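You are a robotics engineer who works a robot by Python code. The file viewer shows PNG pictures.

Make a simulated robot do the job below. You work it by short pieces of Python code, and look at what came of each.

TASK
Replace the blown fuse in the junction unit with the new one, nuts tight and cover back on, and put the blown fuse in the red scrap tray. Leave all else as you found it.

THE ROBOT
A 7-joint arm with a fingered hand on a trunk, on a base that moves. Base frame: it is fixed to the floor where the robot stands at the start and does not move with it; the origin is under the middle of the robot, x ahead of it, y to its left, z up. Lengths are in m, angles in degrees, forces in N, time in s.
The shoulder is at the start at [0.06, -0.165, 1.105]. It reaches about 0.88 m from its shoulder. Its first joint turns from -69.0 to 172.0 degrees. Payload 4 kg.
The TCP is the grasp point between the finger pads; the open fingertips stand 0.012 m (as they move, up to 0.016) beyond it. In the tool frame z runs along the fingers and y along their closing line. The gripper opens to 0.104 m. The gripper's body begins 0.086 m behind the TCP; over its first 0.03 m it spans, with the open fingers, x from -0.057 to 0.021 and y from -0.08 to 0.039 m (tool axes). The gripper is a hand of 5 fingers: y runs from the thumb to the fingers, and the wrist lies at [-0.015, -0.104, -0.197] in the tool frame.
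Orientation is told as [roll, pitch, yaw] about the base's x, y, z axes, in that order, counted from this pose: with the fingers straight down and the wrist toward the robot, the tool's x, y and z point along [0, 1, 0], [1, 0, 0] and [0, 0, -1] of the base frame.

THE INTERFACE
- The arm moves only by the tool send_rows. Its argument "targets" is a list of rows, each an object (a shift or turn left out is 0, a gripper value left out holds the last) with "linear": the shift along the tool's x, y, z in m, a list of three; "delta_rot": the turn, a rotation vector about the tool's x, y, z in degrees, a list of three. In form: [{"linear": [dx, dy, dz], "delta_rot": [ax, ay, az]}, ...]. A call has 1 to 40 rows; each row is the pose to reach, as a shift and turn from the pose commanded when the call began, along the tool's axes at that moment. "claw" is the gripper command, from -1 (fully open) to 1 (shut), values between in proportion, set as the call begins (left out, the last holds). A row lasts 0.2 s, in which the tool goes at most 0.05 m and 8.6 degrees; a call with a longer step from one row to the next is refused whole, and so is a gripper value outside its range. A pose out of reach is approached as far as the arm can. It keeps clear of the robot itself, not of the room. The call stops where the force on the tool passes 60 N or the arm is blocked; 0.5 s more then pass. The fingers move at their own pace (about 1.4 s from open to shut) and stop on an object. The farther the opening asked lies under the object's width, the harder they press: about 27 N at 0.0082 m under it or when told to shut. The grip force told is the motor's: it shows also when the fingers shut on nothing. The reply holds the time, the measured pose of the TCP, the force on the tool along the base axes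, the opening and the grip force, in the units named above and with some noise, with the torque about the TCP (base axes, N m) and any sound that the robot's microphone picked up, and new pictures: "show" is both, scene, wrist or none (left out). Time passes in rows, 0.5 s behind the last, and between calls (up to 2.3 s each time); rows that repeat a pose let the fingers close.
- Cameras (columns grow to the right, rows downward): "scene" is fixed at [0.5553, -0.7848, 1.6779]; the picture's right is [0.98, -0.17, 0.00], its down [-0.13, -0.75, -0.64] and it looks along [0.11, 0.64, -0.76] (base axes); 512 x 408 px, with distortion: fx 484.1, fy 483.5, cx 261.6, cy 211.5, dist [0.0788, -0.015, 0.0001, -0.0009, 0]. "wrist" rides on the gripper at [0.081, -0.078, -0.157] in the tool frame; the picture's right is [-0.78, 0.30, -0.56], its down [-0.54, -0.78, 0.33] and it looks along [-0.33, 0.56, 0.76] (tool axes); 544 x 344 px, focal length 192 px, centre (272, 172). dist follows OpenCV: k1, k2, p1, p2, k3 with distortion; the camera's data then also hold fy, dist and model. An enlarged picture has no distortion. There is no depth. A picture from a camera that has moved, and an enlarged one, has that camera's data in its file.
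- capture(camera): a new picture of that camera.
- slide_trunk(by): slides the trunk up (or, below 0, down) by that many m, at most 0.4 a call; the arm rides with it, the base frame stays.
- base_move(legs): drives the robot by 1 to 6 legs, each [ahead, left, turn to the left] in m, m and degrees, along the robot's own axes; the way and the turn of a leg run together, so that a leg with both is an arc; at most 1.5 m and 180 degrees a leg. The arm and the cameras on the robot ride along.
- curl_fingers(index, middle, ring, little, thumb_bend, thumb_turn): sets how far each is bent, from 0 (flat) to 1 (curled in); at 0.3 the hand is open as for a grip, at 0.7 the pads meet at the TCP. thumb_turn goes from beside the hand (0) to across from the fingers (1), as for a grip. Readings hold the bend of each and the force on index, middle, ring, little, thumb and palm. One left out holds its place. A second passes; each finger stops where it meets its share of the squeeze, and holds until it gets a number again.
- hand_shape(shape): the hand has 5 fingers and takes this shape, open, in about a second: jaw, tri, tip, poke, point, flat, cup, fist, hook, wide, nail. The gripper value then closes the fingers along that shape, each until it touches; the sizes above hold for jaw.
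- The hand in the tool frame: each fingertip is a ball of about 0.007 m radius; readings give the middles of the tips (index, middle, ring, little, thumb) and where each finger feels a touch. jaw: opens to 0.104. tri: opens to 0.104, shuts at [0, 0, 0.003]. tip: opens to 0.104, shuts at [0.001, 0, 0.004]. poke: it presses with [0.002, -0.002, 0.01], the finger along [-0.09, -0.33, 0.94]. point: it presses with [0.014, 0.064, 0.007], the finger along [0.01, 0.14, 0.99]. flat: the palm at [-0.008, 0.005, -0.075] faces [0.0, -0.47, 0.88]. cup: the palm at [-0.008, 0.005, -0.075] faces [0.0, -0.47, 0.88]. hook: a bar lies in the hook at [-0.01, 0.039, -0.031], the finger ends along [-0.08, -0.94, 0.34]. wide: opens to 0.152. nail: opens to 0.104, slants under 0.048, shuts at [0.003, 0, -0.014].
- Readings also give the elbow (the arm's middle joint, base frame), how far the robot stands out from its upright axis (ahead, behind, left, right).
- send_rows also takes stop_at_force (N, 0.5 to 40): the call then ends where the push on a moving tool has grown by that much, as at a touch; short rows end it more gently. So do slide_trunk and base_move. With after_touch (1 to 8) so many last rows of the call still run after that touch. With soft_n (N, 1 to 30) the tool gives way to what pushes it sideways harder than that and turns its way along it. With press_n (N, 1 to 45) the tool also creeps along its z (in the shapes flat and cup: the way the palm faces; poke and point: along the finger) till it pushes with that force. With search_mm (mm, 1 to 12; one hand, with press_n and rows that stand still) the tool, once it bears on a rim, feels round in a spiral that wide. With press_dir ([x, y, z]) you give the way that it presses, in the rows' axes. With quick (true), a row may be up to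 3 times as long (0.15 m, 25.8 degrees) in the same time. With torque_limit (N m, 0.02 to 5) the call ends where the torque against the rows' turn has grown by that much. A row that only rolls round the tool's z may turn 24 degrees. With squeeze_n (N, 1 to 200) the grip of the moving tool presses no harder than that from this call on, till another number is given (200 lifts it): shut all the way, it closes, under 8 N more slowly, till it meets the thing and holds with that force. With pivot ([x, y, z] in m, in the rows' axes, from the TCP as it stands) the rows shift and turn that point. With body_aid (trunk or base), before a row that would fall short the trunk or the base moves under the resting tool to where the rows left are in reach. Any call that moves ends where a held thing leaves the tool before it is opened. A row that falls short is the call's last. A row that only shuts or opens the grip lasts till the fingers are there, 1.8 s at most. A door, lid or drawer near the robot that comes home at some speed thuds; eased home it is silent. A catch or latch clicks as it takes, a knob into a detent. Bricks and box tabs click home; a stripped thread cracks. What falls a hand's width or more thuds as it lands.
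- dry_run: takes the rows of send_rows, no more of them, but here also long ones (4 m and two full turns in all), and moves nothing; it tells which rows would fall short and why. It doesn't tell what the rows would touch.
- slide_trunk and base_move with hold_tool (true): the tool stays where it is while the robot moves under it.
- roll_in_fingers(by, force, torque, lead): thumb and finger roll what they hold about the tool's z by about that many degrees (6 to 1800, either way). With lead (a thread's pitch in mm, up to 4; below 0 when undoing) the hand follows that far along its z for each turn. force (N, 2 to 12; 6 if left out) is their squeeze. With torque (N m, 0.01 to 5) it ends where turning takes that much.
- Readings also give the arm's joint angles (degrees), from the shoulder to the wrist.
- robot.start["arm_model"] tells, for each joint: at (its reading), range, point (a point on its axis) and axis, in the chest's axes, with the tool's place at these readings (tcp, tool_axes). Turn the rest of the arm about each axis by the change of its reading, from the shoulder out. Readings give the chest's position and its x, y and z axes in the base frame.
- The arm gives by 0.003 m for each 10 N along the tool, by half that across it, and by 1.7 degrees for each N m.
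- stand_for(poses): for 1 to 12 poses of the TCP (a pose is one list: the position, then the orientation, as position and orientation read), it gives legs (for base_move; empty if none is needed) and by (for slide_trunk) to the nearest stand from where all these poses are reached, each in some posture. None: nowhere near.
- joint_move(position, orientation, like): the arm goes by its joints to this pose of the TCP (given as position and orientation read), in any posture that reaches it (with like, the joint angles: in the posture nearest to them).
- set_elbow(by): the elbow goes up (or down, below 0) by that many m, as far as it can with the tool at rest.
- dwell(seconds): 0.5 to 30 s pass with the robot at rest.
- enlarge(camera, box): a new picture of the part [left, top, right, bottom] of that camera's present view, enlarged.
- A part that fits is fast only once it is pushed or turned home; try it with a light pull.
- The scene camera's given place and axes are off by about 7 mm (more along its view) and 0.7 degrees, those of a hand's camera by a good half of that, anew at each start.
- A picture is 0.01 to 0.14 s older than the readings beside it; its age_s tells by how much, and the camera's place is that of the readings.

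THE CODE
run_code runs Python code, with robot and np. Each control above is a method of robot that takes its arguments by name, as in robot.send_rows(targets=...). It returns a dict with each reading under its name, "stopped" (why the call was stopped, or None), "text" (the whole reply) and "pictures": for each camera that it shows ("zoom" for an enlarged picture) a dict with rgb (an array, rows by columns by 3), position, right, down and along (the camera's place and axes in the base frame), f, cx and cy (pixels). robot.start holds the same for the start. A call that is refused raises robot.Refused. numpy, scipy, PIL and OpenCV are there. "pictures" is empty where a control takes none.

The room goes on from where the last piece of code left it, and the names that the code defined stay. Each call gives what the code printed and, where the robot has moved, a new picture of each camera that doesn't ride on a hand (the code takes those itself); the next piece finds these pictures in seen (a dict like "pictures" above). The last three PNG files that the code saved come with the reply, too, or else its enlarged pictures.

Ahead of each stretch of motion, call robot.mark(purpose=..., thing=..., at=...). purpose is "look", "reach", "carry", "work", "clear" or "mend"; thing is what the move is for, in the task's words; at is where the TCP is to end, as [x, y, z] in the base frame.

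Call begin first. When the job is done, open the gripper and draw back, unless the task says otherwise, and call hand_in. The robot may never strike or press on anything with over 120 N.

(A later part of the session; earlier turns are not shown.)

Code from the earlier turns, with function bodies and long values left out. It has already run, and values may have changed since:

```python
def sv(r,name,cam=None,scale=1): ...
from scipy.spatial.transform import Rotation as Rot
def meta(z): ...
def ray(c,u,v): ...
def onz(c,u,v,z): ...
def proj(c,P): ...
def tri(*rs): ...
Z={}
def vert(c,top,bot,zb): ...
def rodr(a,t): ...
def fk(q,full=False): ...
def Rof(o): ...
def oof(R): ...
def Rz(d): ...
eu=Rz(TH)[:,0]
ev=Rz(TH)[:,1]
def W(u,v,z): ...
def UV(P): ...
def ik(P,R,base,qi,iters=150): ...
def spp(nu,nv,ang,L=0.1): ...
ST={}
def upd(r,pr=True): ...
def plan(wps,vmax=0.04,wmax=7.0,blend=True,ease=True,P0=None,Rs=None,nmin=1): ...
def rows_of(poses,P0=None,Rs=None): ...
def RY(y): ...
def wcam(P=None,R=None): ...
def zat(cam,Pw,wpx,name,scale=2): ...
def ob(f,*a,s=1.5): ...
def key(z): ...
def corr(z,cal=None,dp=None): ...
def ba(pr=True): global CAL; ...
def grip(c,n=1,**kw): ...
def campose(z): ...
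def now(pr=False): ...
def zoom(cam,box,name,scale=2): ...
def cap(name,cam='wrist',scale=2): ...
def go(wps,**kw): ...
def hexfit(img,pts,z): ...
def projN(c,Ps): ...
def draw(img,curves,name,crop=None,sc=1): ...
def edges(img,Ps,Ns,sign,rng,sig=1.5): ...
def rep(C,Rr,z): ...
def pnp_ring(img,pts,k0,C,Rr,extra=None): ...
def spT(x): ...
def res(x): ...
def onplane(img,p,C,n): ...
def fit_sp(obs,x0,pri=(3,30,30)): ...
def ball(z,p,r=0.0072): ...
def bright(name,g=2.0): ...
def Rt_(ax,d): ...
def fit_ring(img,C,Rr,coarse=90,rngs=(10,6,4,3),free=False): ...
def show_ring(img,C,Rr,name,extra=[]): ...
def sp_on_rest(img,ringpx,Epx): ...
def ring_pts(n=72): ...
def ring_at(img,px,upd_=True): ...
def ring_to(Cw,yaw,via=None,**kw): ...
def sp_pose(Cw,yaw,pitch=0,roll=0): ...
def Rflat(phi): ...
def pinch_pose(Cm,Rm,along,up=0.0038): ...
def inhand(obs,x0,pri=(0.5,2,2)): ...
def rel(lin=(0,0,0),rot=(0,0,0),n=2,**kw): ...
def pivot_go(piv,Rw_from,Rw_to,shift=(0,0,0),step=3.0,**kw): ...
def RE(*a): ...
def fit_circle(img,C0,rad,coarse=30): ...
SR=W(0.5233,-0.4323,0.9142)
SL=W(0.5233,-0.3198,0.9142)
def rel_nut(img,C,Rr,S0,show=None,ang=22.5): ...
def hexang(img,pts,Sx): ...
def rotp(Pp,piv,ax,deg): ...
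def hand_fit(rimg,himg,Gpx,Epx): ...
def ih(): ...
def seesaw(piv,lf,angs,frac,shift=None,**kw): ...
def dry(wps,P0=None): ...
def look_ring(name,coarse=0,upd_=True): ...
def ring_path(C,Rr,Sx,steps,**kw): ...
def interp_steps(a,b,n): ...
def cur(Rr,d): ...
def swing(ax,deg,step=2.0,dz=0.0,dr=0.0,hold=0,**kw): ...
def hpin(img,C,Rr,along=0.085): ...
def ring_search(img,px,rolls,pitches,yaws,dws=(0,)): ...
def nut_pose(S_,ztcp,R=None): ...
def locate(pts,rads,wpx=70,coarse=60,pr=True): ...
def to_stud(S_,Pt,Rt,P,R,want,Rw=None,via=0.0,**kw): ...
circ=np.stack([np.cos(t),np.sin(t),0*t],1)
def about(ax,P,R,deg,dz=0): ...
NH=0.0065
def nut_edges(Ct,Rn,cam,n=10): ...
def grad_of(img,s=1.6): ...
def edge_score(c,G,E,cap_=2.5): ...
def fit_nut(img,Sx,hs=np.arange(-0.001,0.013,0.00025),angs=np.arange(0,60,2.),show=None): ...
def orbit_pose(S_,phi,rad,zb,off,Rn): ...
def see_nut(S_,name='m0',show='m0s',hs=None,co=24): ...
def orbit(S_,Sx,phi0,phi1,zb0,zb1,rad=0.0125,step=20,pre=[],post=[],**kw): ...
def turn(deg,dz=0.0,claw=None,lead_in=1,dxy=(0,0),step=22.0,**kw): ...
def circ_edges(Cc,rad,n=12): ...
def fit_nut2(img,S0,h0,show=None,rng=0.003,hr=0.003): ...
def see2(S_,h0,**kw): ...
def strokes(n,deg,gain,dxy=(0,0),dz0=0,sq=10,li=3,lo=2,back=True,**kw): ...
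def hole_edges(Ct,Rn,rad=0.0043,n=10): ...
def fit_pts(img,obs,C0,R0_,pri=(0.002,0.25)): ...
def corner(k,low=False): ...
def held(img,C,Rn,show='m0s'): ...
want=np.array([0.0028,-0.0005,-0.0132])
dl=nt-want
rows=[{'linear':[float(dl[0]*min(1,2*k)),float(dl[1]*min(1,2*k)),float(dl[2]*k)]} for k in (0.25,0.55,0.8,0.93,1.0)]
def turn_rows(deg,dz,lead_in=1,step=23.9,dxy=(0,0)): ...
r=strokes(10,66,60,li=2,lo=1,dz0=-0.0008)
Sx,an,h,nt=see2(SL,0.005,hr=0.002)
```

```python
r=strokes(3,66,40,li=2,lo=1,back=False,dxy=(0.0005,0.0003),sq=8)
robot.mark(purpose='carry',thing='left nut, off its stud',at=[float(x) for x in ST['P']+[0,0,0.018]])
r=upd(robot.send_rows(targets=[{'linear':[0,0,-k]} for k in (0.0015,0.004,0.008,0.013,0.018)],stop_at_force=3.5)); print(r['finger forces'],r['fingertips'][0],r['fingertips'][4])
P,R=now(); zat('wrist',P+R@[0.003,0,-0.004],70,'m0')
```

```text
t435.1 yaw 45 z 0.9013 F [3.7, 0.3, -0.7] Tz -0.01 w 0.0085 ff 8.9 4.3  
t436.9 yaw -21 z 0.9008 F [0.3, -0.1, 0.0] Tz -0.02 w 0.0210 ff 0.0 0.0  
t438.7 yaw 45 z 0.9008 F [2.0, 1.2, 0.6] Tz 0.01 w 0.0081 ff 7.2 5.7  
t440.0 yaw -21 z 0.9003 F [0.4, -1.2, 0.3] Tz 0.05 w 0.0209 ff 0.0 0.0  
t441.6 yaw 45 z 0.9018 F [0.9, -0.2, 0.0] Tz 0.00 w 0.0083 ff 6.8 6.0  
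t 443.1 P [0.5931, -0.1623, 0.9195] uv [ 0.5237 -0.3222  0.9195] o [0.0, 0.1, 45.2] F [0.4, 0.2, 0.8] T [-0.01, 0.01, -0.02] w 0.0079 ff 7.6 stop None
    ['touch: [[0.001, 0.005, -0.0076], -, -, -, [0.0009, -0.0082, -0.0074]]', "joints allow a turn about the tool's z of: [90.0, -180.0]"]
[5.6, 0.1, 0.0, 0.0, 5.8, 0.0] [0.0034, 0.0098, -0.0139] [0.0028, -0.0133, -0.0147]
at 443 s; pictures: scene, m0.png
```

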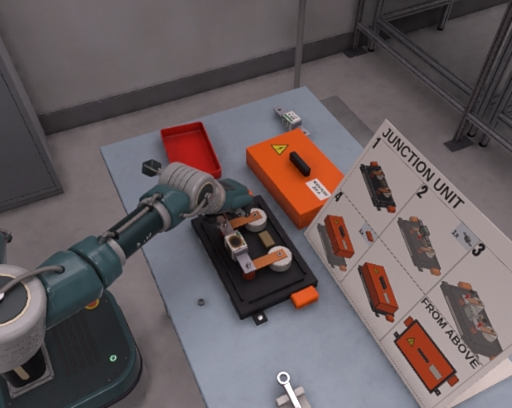

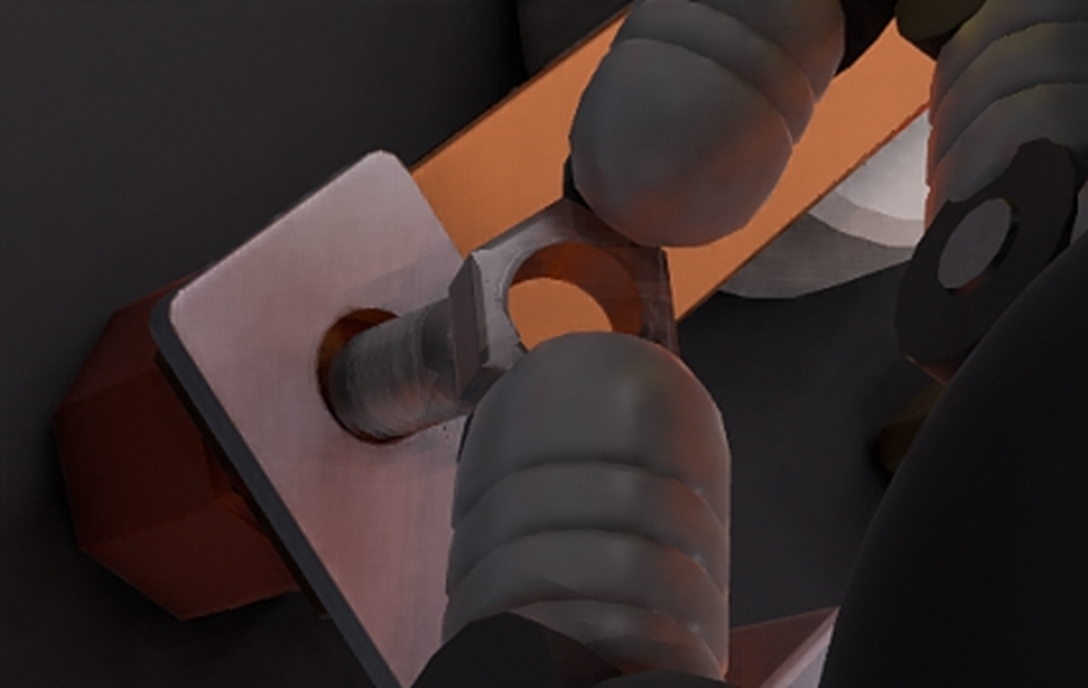

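```python
z=Z['m0']; C0_=z['P']+z['R']@[0.003,-0.0012,-0.009]
Cn,Rn_=fit_pts('m0',[(corner(0),(472,250)),(corner(5),(565,196)),(corner(4),(664,250)),(corner(1),(486,366)),(corner(0,True),(449,284)),(corner(1,True),(460,396)),([0,0,0],(573,303))],C0_,RE(0,20,135),pri=(0.0015,0.25))
held('m0',Cn,Rn_,'m1s')
ntop=z['R'].T@(Cn-z['P']); nax=z['R'].T@Rn_[:,2]
RD=RY(0)@Rt_('y',10); print((RD@nax).round(2))
NUT2=W(0.42,-0.33,0.8505)
Pd=NUT2+[0,0,NH+0.001]-RD@ntop
P,R=now()
w=[(P+[0,0,0.006]-eu*0.025,RY(38)),(Pd+[0,0,0.06]+eu*0.005,RD),(Pd+[0,0,0.007],RD)]
robot.mark(purpose='carry',thing='left nut, to the table',at=[float(x) for x in Pd])
r=go(w,vmax=0.028,wmax=7); print(r['finger forces'],r['joint angles'],r['elbow'])
r=go([(Pd-[0,0,0.005],RD)],vmax=0.002,ease=False,stop_at_force=2)
robot.mark(purpose='clear',thing='left nut',at=[float(x) for x in Pd+[0,0,0.03]])
r=upd(robot.send_rows(targets=[{'linear':[0,0,-0.0001*k]} for k in (1,2,3)],claw=0.55))
zat('wrist',NUT2+[0,0,0.003],70,'m0')
```

```text
res [ 0.4  0.5 -0.8 -0.4  0.5 -0.7 -1.  -0.7 -0.2  0.4 -0.5 -0.2  1.6  1.2]
nut top in tool [ 0.0036 -0.0007 -0.0077] axis in tool [ 0.32 -0.04 -0.95] rpy [ -3.5  18.4 130. ]
[-0.04  0.15  0.99]
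t 445.6 P [0.4988, -0.201, 0.8555] uv [ 0.4223 -0.3329  0.8555] o [10.1, 0.1, 0.3] F [0.0, 0.2, -0.1] T [0.01, 0.02, 0.01] w 0.0063 ff 8.1 stop None
    ['touch: [[-0.0005, 0.0042, -0.0078], -, -, -, [0.0008, -0.0089, -0.0071]]', "joints allow a turn about the tool's z of: [110.0, -330.0]"]
    err mm [ 2.3  0.1 -1.3] q [9.5, 95.0, -59.4, 133.0, 3.2, -42.8, 111.4]
    settled err mm [ 0.9 -0.5  2.7] [-0.01  0.16  0.15]
[6.4, 0.0, 0.0, 0.0, 6.5, 0.1] [9.5, 95.0, -59.4, 133.0, 3.2, -42.8, 111.4] [0.3046, -0.473, 1.2575]
t 447.6 P [0.496, -0.2012, 0.8477] uv [ 0.4196 -0.3323  0.8477] o [10.1, 0.1, 0.3] F [-0.3, -0.8, -0.6] T [-0.03, 0.02, -0.04] w 0.0063 ff 7.9 stop stopped in row 8: the force on the tool changed by as much as was asked; the commanded pose now lies on the row's line, as far along as the tool got
    ['touch: [[0.0021, 0.0034, -0.0072], -, -, -, [0.0013, -0.0088, -0.0077]]', "joints allow a turn about the tool's z of: [110.0, -40.0]", "stopped in row 8: the force on the tool changed by as much as was asked; the commanded pose now lies on the row's line, as far along as the tool got"]
    err mm [-0.5 -0.1  2.9] q [9.0, 93.5, -60.1, 131.9, 1.6, -43.0, 111.8]
    settled err mm [-0.3  0.3  1.4] [0.02 0.16 0.11]
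t 449.4 P [0.496, -0.2016, 0.8474] uv [ 0.4195 -0.3327  0.8474] o [10.1, 0.1, 0.3] F [-0.5, -0.1, -0.2] T [-0.02, 0.04, 0.01] w 0.0231 ff 0.1 stop None
    ["joints allow a turn about the tool's z of: [110.0, -40.0]"]
at 449 s; pictures: scene, m1s.png, m0.png
```

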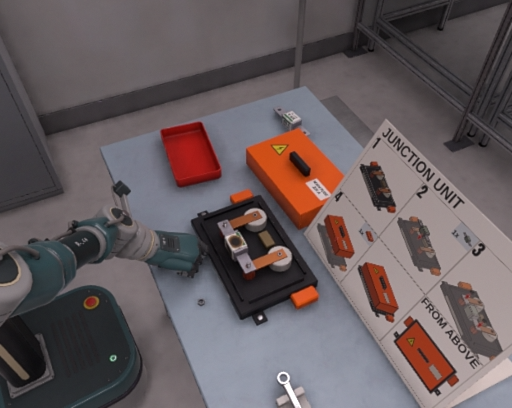

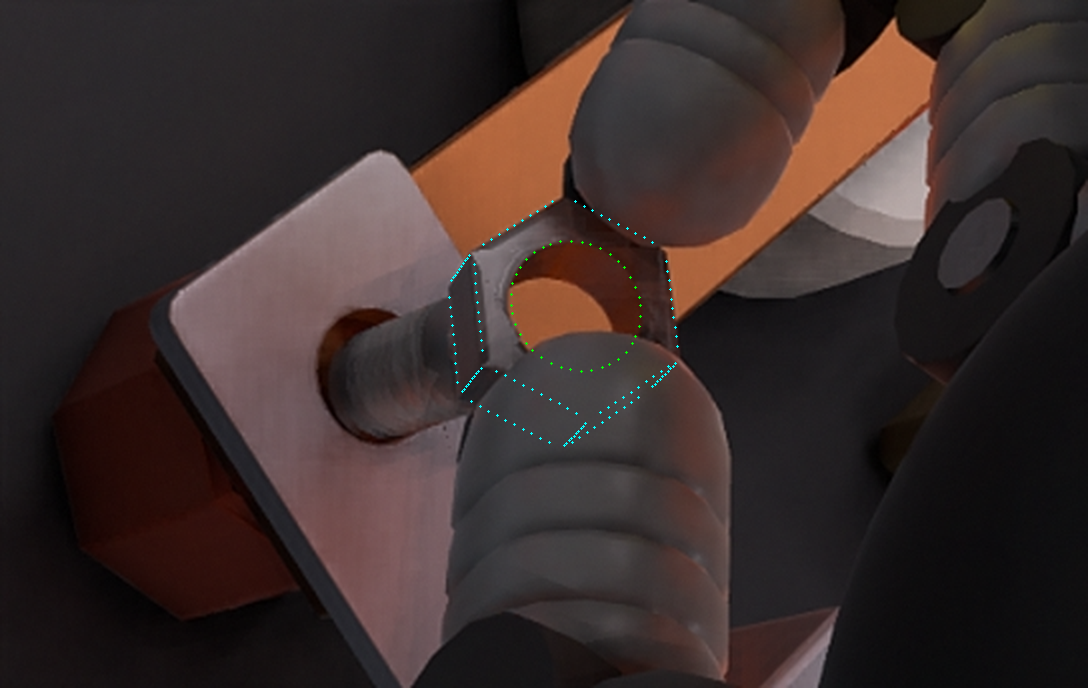

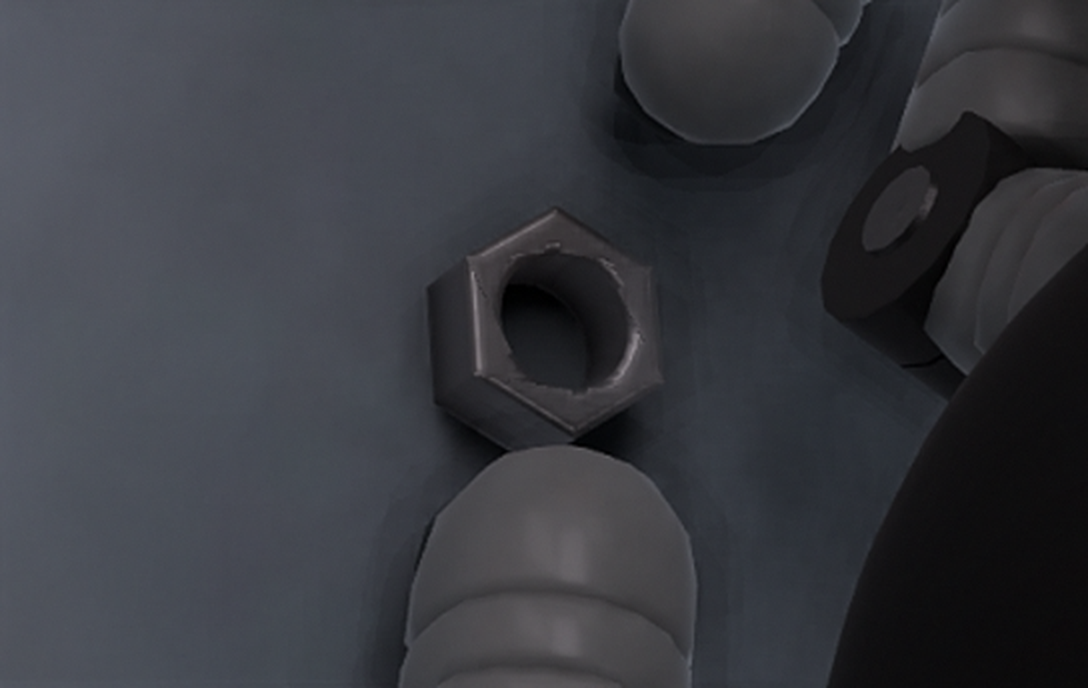

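```python
z=Z['m0']; c=corr(z)
Cn,Rn_=fit_pts('m0',[(corner(0),(469,256)),(corner(5),(557,207)),(corner(4),(652,268)),(corner(3),(663,383)),(corner(2),(574,436)),(corner(1),(478,376)),(corner(0,True),(426,288)),(corner(1,True),(436,403))],onz(c,568,322,0.857),Rz(88),pri=(0.002,0.1))
print(UV(Cn),Rot.from_matrix(Rn_).as_euler('xyz',degrees=True).round(1)); NUT2=Cn.copy(); NUT2A=Rot.from_matrix(Rn_).as_euler('xyz',degrees=True)[2]
FC=(SR+SL)/2; FC[2]=0.9005; FC=FC-eu*0.0013
P,R=now()
def fuse_pose(Cf,yaw,ztcp,xo=-0.0015):
    R=RY(yaw); return np.array([Cf[0],Cf[1],ztcp])-R@[xo,0,0],R
w=[(P+[0,0,0.035],R),(W(0.455,-0.35,0.935),RY(8)),fuse_pose(FC,16.3,0.942)]
robot.mark(purpose='reach',thing='blown fuse',at=[float(x) for x in fuse_pose(FC,16.3,0.907)[0]])
r=go(w,vmax=0.03,wmax=7,claw=-0.15); print(r['joint angles'],r['elbow'])
r=upd(robot.hand_shape(shape='tri')); print(r['fingertips'])
cap('w0'); zat('wrist',FC,170,'m0')
```

```text
res [-0.4  0.4 -0.2 -0.4  0.1  0.2  0.3 -0.1  1.4  1.  -0.6 -0.8  0.3 -0.1 -0.9 -0.2]
[ 0.419  -0.3292  0.8542] [ 0.6 -1.2 84.8]
t 451.4 P [0.6068, -0.2129, 0.9447] uv [ 0.5227 -0.3747  0.9447] o [0.0, -0.3, 16.5] F [0.5, 0.0, -0.4] T [0.02, 0.0, 0.0] w 0.0599 ff 0.0 stop None
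    ["joints allow a turn about the tool's z of: [130.0, -10.0]"]
    err mm [0.7 0.1 2.7] q [8.3, 94.8, -31.0, 122.0, 49.2, -41.2, 54.9]
    settled err mm [-0.4  1.1  2.1] [ 0.09 -0.38 -0.13]
[8.3, 94.8, -31.0, 122.0, 49.2, -41.2, 54.9] [0.3058, -0.4738, 1.261]
t 452.3 P [0.607, -0.2133, 0.9449] uv [ 0.5227 -0.3751  0.9449] o [0.1, -0.3, 16.4] F [-0.4, 0.4, -0.1] T [0.0, -0.02, 0.01] w 0.0956 ff 0.0 stop None
[[0.0078, 0.056, 0.0039], [-0.0104, 0.0549, 0.0045], [-0.0254, -0.0072, -0.0565], [-0.0359, -0.0083, -0.0624], [0.0014, -0.0579, 0.0016]]
at 453 s; pictures: scene, w0.png, m0.png
```

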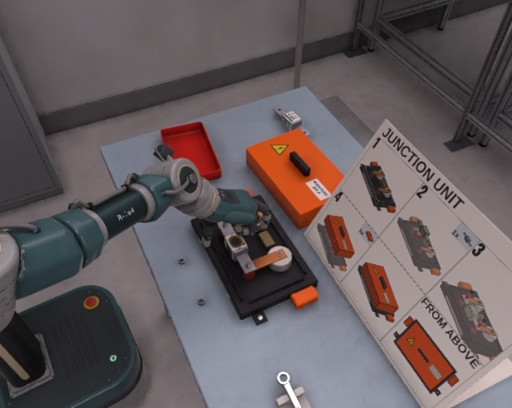

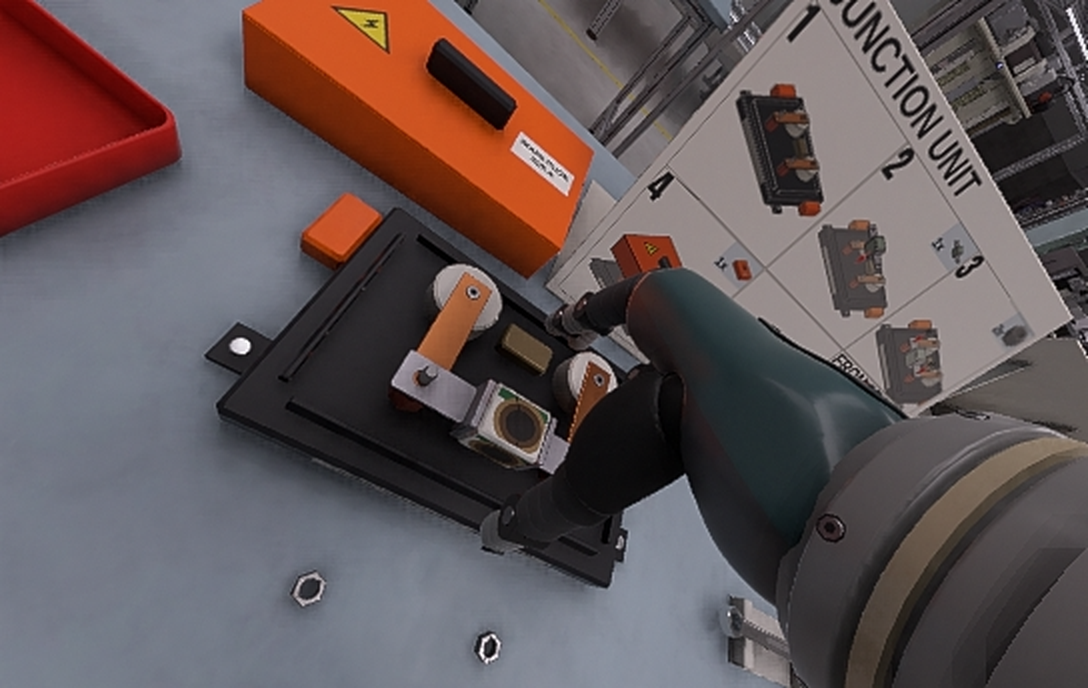

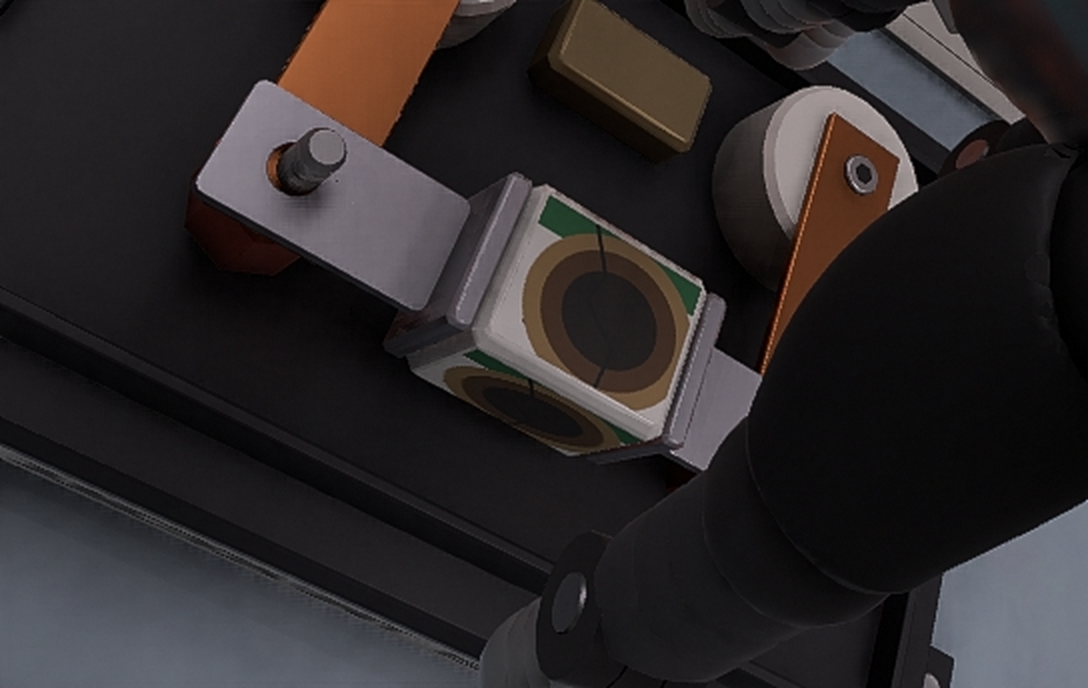

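```python
z=Z['m0']; c=corr(z)
Q=np.array([onz(c,*p,0.9165) for p in [(548,186),(707,277),(659,436),(478,333)]]); print([UV(q_) for q_ in Q], UV(Q.mean(0)))
Sx,r_=fit_circle('m0',SL,0.003,14); print(UV(Sx),r_)
FB=Q.mean(0)
tg=fuse_pose(FB,16.3,0.9065)
r=go([(tg[0]+[0,0,0.022],tg[1]),tg],vmax=0.01,claw=-0.1,stop_at_force=4)
r=grip(1,squeeze_n=16); print(r['finger forces'],r['fingertips'])
zat('wrist',FC,170,'m0')
```

```text
[array([ 0.5374, -0.3568,  0.9165]), array([ 0.5388, -0.3931,  0.9165]), array([ 0.5074, -0.3938,  0.9165]), array([ 0.5077, -0.3557,  0.9165])] [ 0.5228 -0.3748  0.9165]
[ 0.5236 -0.3201  0.9142] 0.0030642003326635677
t 454.5 P [0.6062, -0.2114, 0.9065] uv [ 0.5225 -0.373   0.9065] o [0.2, 0.3, 16.5] F [0.2, 0.6, 0.8] T [-0.02, 0.02, 0.02] w 0.0567 ff 0.2 stop None
    ["joints allow a turn about the tool's z of: [130.0, -10.0]"]
    err mm [-0.4  0.2  0. ] q [6.7, 89.2, -32.6, 118.7, 44.3, -40.8, 54.6]
    settled err mm [ 0.8 -1.5 -1.6] [ 0.24  0.19 -0.19]
t 456.4 P [0.6066, -0.2115, 0.9068] uv [ 0.5229 -0.3733  0.9068] o [0.2, 0.2, 16.5] F [2.5, 0.1, 0.0] T [0.02, -0.01, -0.02] w 0.026 ff 16.8 stop None
    ['mean force: [0.47, 0.05, 0.04]', 'touch: [[0.0089, 0.0156, 0.0037], [-0.0096, 0.0149, 0.0039], -, -, [-0.0005, -0.0168, 0.0034]]', "joints allow a turn about the tool's z of: [130.0, -10.0]"]
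[9.0, 7.7, 0.0, 0.1, 15.1, 0.0] [[0.0096, 0.0197, 0.0037], [-0.0089, 0.0202, 0.0034], [-0.0243, -0.0062, -0.06], [-0.0352, -0.0082, -0.066], [0.0002, -0.0223, 0.0031]]
at 456 s; pictures: scene, m0.png
```

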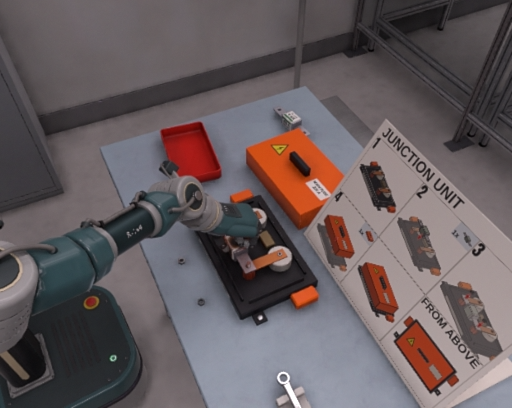

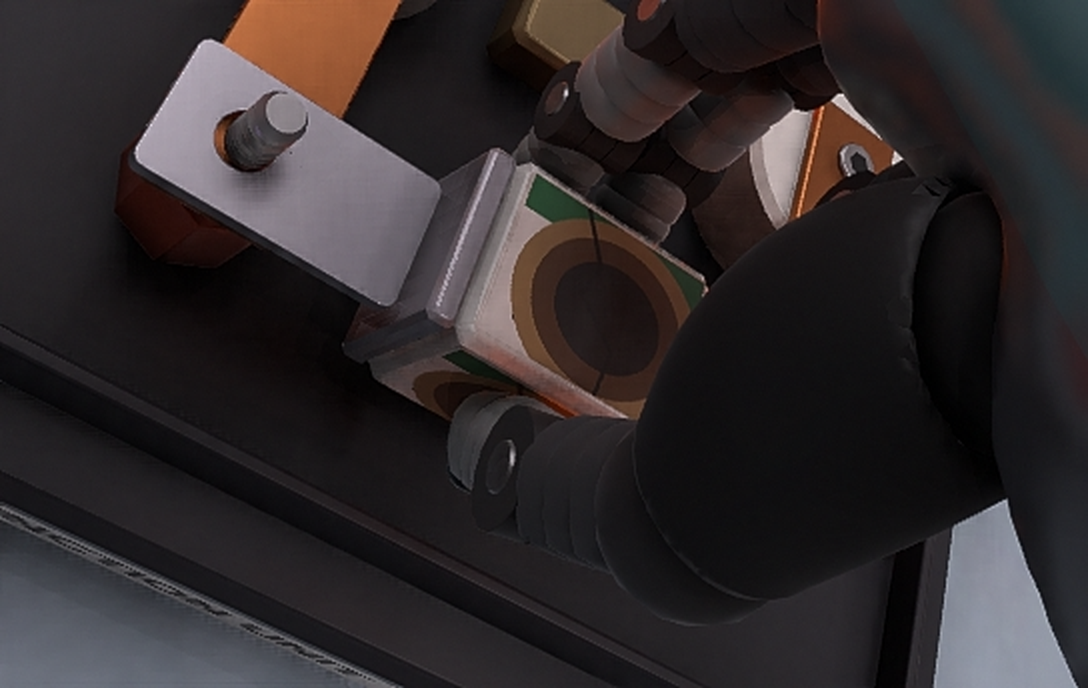

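```python
robot.mark(purpose='carry',thing='blown fuse, to the red scrap tray',at=[float(x) for x in W(0.545,-0.045,0.876)])
zat('scene',W(0.545,-0.045,0.87),130,'s0')
r=upd(robot.send_rows(targets=[{'linear':[0,0,-k]} for k in (0.003,0.008,0.013,0.018,0.023)],stop_at_force=8)); print(r['finger forces'],r['fingertips'])
zat('wrist',FC+[0,0,0.02],170,'m0')
```

```text
t 457.8 P [0.6065, -0.2112, 0.9284] uv [ 0.5228 -0.3729  0.9284] o [0.1, 0.3, 16.4] F [0.3, 0.5, -1.5] T [0.04, 0.0, 0.02] w 0.0258 ff 15.9 stop None
    ['touch: [[0.0085, 0.0155, 0.004], [-0.0083, 0.0154, 0.0043], -, -, [-0.0003, -0.0169, 0.0027]]', "joints allow a turn about the tool's z of: [130.0, -10.0]"]
[7.9, 7.7, 0.0, 0.0, 15.6, 0.1] [[0.0084, 0.0186, 0.0041], [-0.0084, 0.02, 0.0037], [-0.0253, -0.0048, -0.0639], [-0.0366, -0.0054, -0.0704], [0.0002, -0.0223, 0.0031]]
at 458 s; pictures: scene, s0.png, m0.png
```

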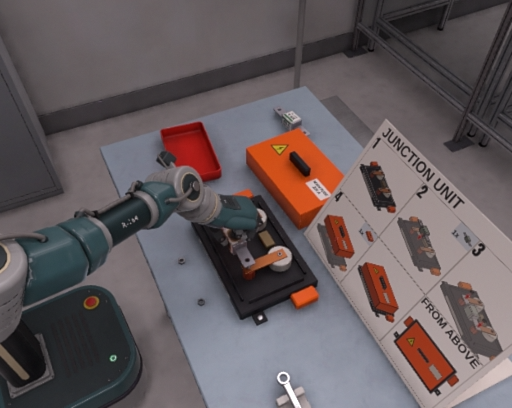

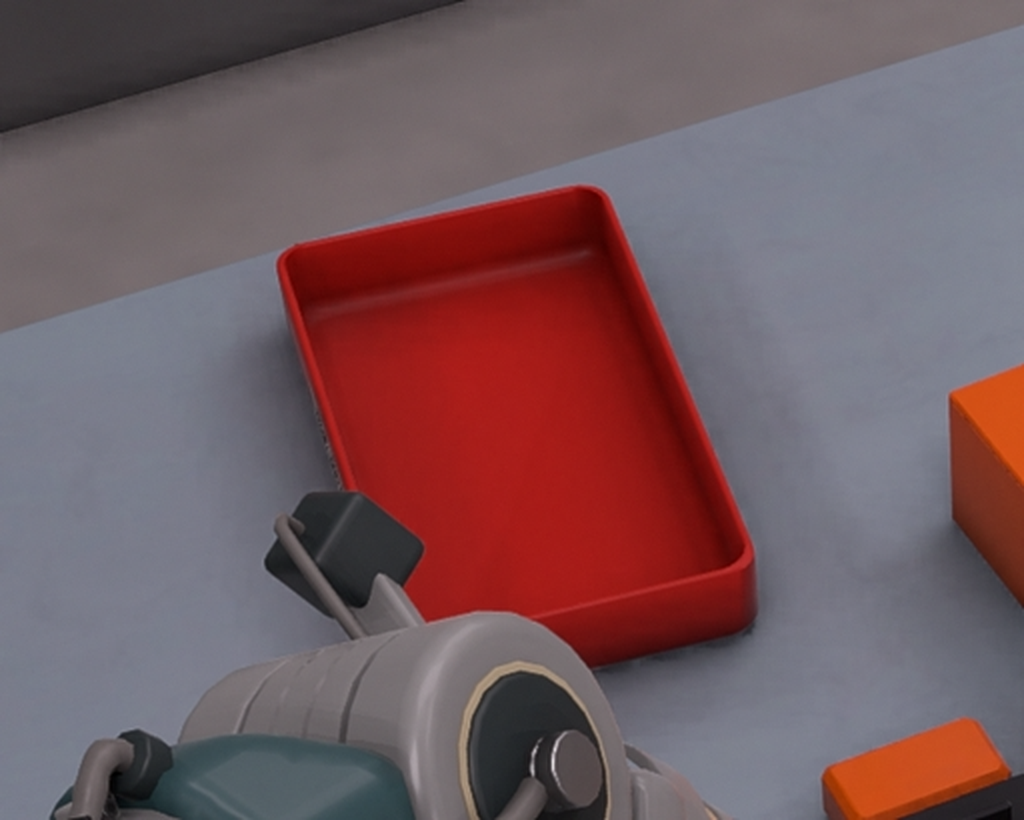

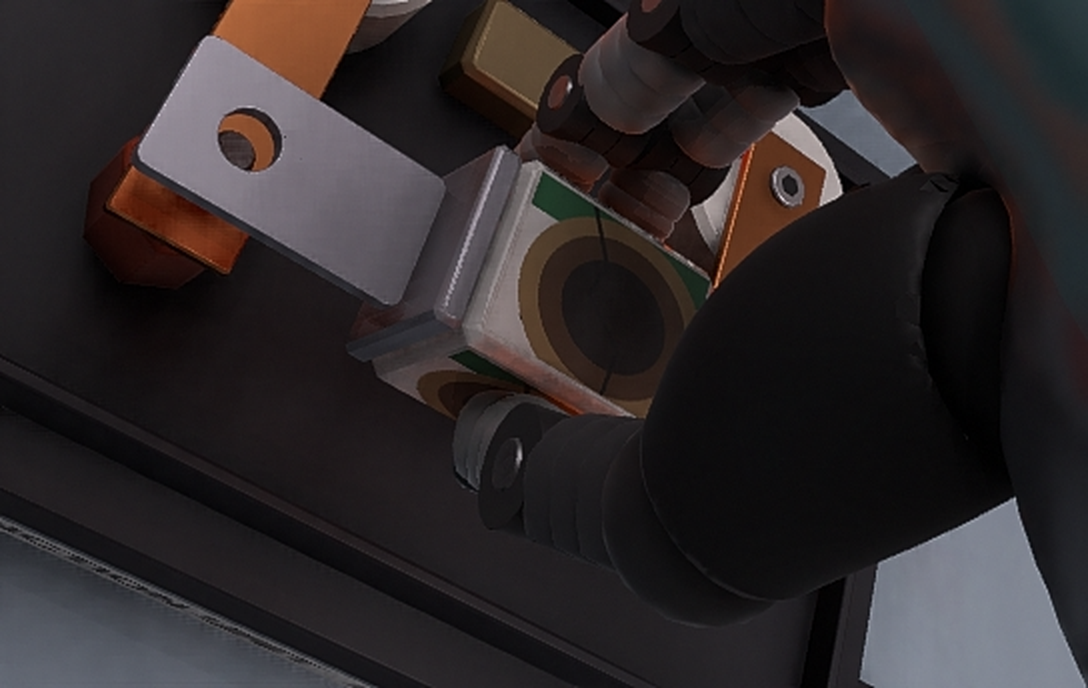

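```python
c=corr(Z['s0']); T3=np.array([onz(c,*p,0.877) for p in [(275,250),(602,180),(758,560)]]); print([UV(t_) for t_ in T3])
TC=(T3[0]+T3[2])/2; dv=T3[1]-T3[2]; tyaw=np.degrees(np.arctan2(dv[1],dv[0]))-90; print(UV(TC),tyaw,np.linalg.norm(dv),np.linalg.norm(T3[1]-T3[0]))
P,R=now()
tg=fuse_pose(TC,tyaw,0.885,0.0)
w=[(P+[0,0,0.035],R),(tg[0]+[0,0,0.075],tg[1]),tg]
dry(w)
robot.mark(purpose='carry',thing='blown fuse, to the red scrap tray',at=[float(x) for x in tg[0]-[0,0,0.01]])
r=go(w,vmax=0.04,wmax=7); print(r['joint angles'],r['elbow'])
cap('w0')
```

```text
[array([0.5074, 0.0571, 0.877 ]), array([0.615 , 0.0431, 0.877 ]), array([ 0.5908, -0.1415,  0.877 ])]
[ 0.5491 -0.0422  0.877 ] 8.837368619911544 0.1861936570487226 0.10849933866723836
3 every row is in reach
fingertips at the last pose, as now bent (base frame): [[0.554, 0.126, 0.879], [0.558, 0.109, 0.879], [0.536, 0.089, 0.948], [0.536, 0.077, 0.953], [0.515, 0.11, 0.88]]
t 460.8 P [0.538, 0.1124, 0.8819] uv [ 0.5479 -0.0431  0.8819] o [-0.1, 0.1, 9.6] F [0.4, -0.5, -1.6] T [0.0, -0.01, 0.03] w 0.0254 ff 16.0 stop None
    ['touch: [[0.0092, 0.0146, 0.0039], [-0.0075, 0.0148, 0.0036], -, -, [0.0013, -0.0166, 0.0026]]', "joints allow a turn about the tool's z of: [20.0, -250.0]"]
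    err mm [-0.9 -1.2 -3.1] q [33.8, 26.1, -56.1, 115.3, 8.5, -97.1, 67.3]
    settled err mm [-0.5 -0.7 -2. ] [-0.29 -0.03  0.62]
[33.8, 26.1, -56.1, 115.3, 8.5, -97.1, 67.3] [0.3986, -0.2255, 0.9895]
at 461 s; pictures: scene, w0.png
```

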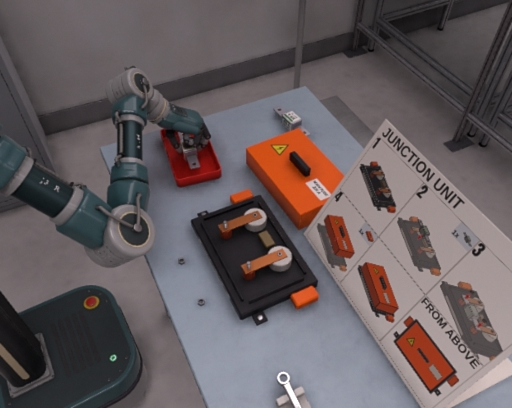

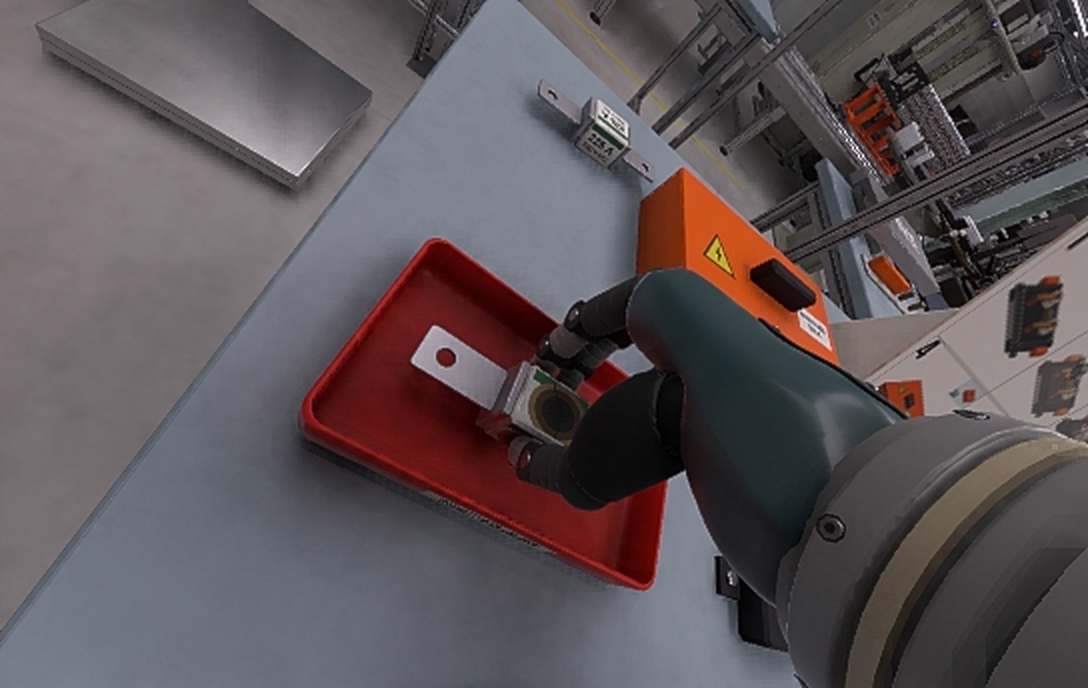

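```python
P,R=now()
r=go([(P-[0,0,0.012],R)],vmax=0.003,ease=False,stop_at_force=3)
robot.mark(purpose='clear',thing='blown fuse',at=[float(x) for x in P+[0,0,0.06]])
r=upd(robot.send_rows(targets=[{'linear':[0,0,-0.0001*k]} for k in (1,2,3)],claw=-0.02)); print(r['finger forces'])
NF=(nh1+nh2)/2; print(UV(NF))
zat('wrist',NF,110,'m0'); zat('scene',NF,70,'s0')
```

```text
t 462.4 P [0.5364, 0.1148, 0.8756] uv [ 0.5471 -0.0404  0.8756] o [-0.1, 0.0, 9.6] F [0.5, 0.5, -1.0] T [0.0, -0.02, -0.02] w 0.0253 ff 16.1 stop stopped in row 5: the force on the tool changed by as much as was asked; the commanded pose now lies on the row's line, as far along as the tool got
    ['touch: [[0.0086, 0.0153, 0.0033], [-0.009, 0.0156, 0.0032], -, -, [-0.0002, -0.017, 0.0033]]', "joints allow a turn about the tool's z of: [30.0, -250.0]", "stopped in row 5: the force on the tool changed by as much as was asked; the commanded pose now lies on the row's line, as far along as the tool got"]
    err mm [-2.   1.9  4.6] q [33.2, 26.0, -56.5, 114.7, 7.8, -96.2, 67.6]
    settled err mm [-1.8  1.8  4.4] [ 0.16 -0.07  0.05]
t 464.1 P [0.5357, 0.1139, 0.8766] uv [ 0.5461 -0.041   0.8766] o [-0.1, 0.0, 9.6] F [0.5, 0.0, 0.7] T [0.04, 0.04, -0.01] w 0.053 ff 0.1 stop None
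    ["joints allow a turn about the tool's z of: [30.0, -250.0]"]
[0.0, 0.0, 0.0, 0.1, 0.0, 0.0]
Traceback (most recent call last):
  File "code169", line 5, in <module>
    NF=(nh1+nh2)/2; print(UV(NF))
        ^^^
NameError: name 'nh1' is not defined
at 464 s; pictures: scene
```

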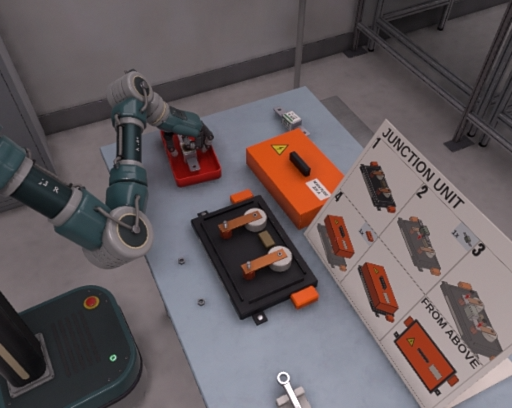

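```python
nh1=W(0.8238,0.0081,0.867); nh2=W(0.8366,-0.1039,0.867); NF=(nh1+nh2)/2
cap('w0'); zat('wrist',NF,110,'m0'); zat('scene',NF,70,'s0')
print(proj(corr(Z['m0']),nh1),proj(corr(Z['m0']),nh2),proj(corr(Z['s0']),nh1),proj(corr(Z['s0']),nh2))
P,R=now()
tg=fuse_pose(NF,22.8,0.91,0.0)
w=[(P+[0,0,0.07],R),(tg[0]+[0,0,0.045]-eu*0.03,tg[1]),tg]
dry(w+[fuse_pose(NF,22.8,0.872,0.0)])
```

```text
[300.7423 163.0629] [758.2331 532.6995] [312.0915 266.4506] [675.0438 606.6229]
3 every row is in reach
fingertips at the last pose, as now bent (base frame): [[0.838, 0.207, 0.868], [0.844, 0.19, 0.868], [0.813, 0.16, 0.928], [0.816, 0.15, 0.934], [0.778, 0.172, 0.869]]
at 464 s; pictures: scene, w0.png, m0.png, s0.png
```

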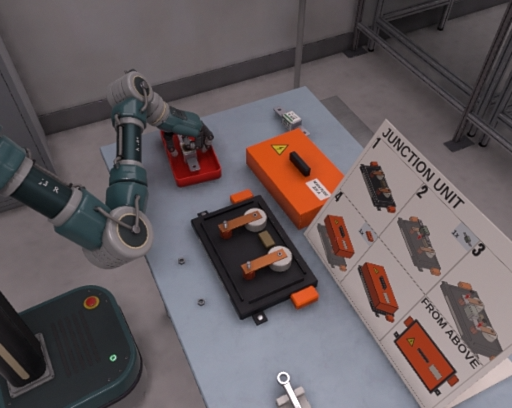

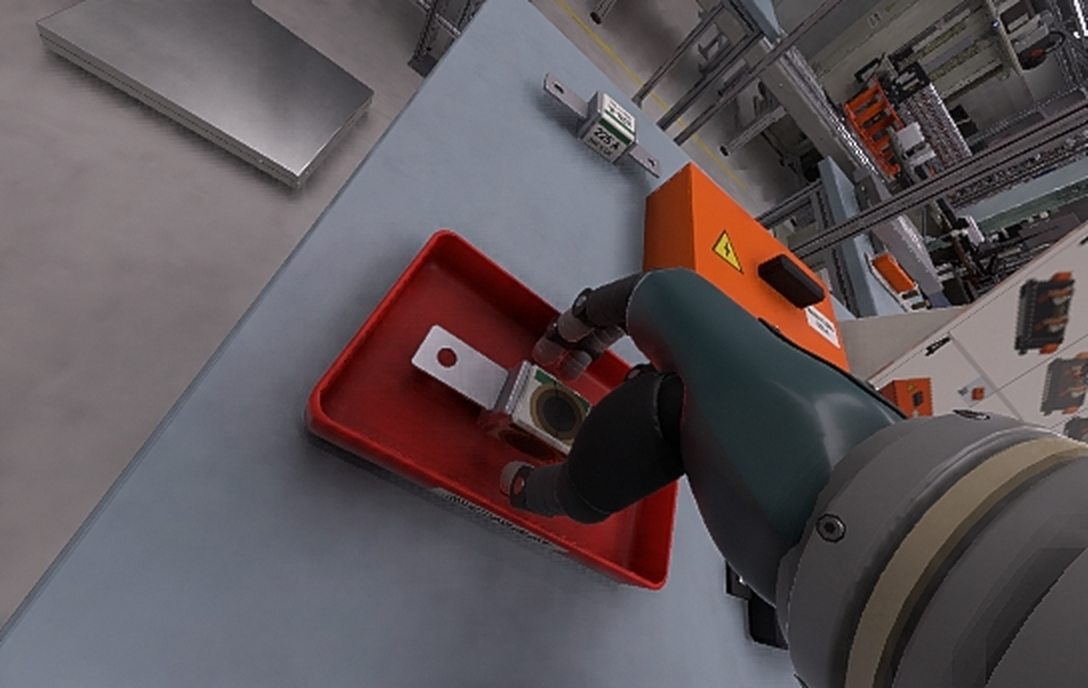

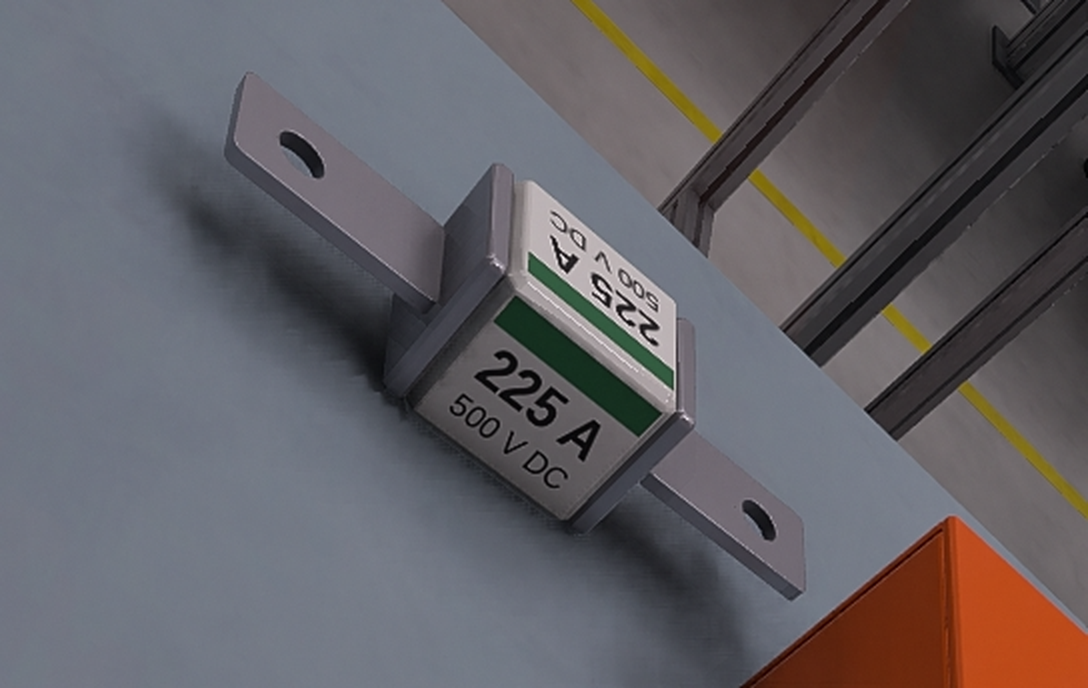

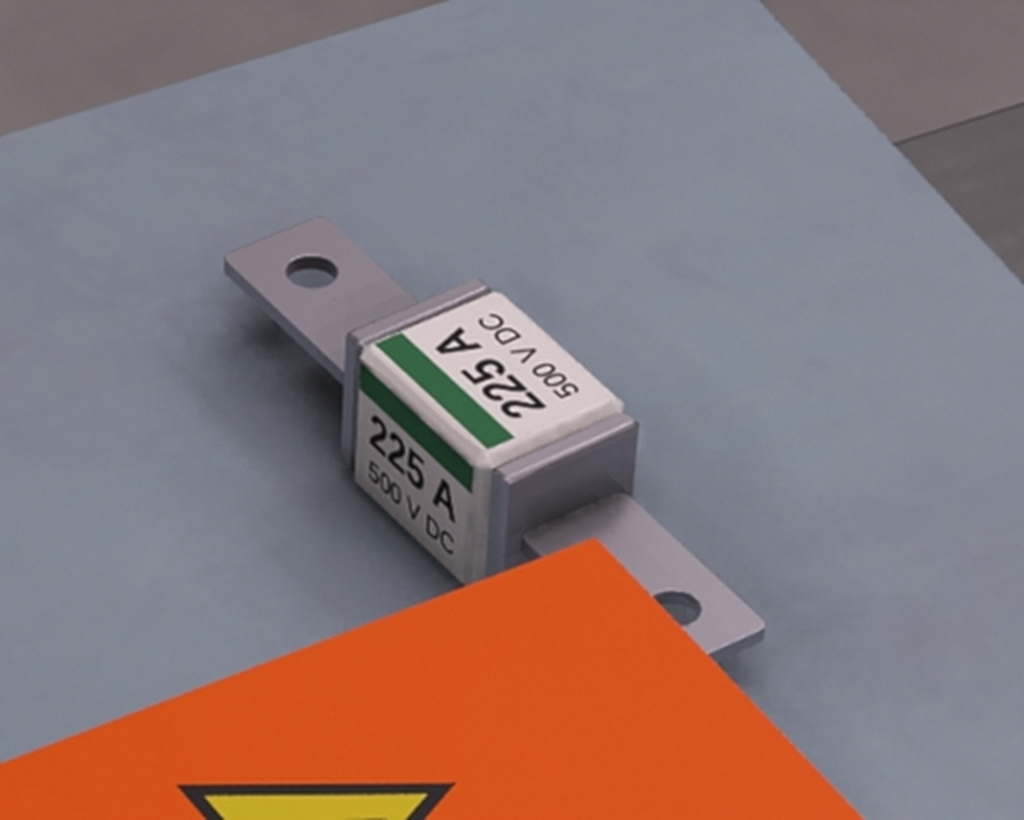

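```python
robot.mark(purpose='reach',thing='new fuse',at=[float(x) for x in fuse_pose(NF,22.8,0.872,0.0)[0]])
r=go(w,vmax=0.04,wmax=7,claw=-0.1); print(r['joint angles'],r['elbow'])
zat('wrist',NF+ev*0.02,150,'m0'); z=Z['m0']
H1,r_=fit_circle('m0',nh1,0.0052,30); print(UV(H1),r_,'in tool',(z['R'].T@(H1-z['P'])).round(4))
draw('m0',[(H1+r_*circ,'lime')],'m0s')
```

```text
t 466.8 P [0.8095, 0.1848, 0.9113] uv [ 0.8288 -0.0498  0.9113] o [0.1, 0.0, 22.5] F [0.2, 0.1, 1.2] T [-0.01, 0.0, -0.01] w 0.0566 ff 0.0 stop None
    ["joints allow a turn about the tool's z of: [40.0, -40.0]"]
    err mm [-0.8 -2.2  1.3] q [62.5, 7.7, -46.7, 45.5, 28.3, -60.6, 25.8]
    settled err mm [-2.4 -2.4  1.5] [-0.1   0.24 -0.44]
[62.5, 7.7, -46.7, 45.5, 28.3, -60.6, 25.8] [0.4755, -0.0842, 1.1001]
[0.8221 0.0075 0.867 ] 0.004890108713571327 in tool [0.0572 0.0011 0.0445]
at 467 s; pictures: scene, m0.png, m0s.png
```

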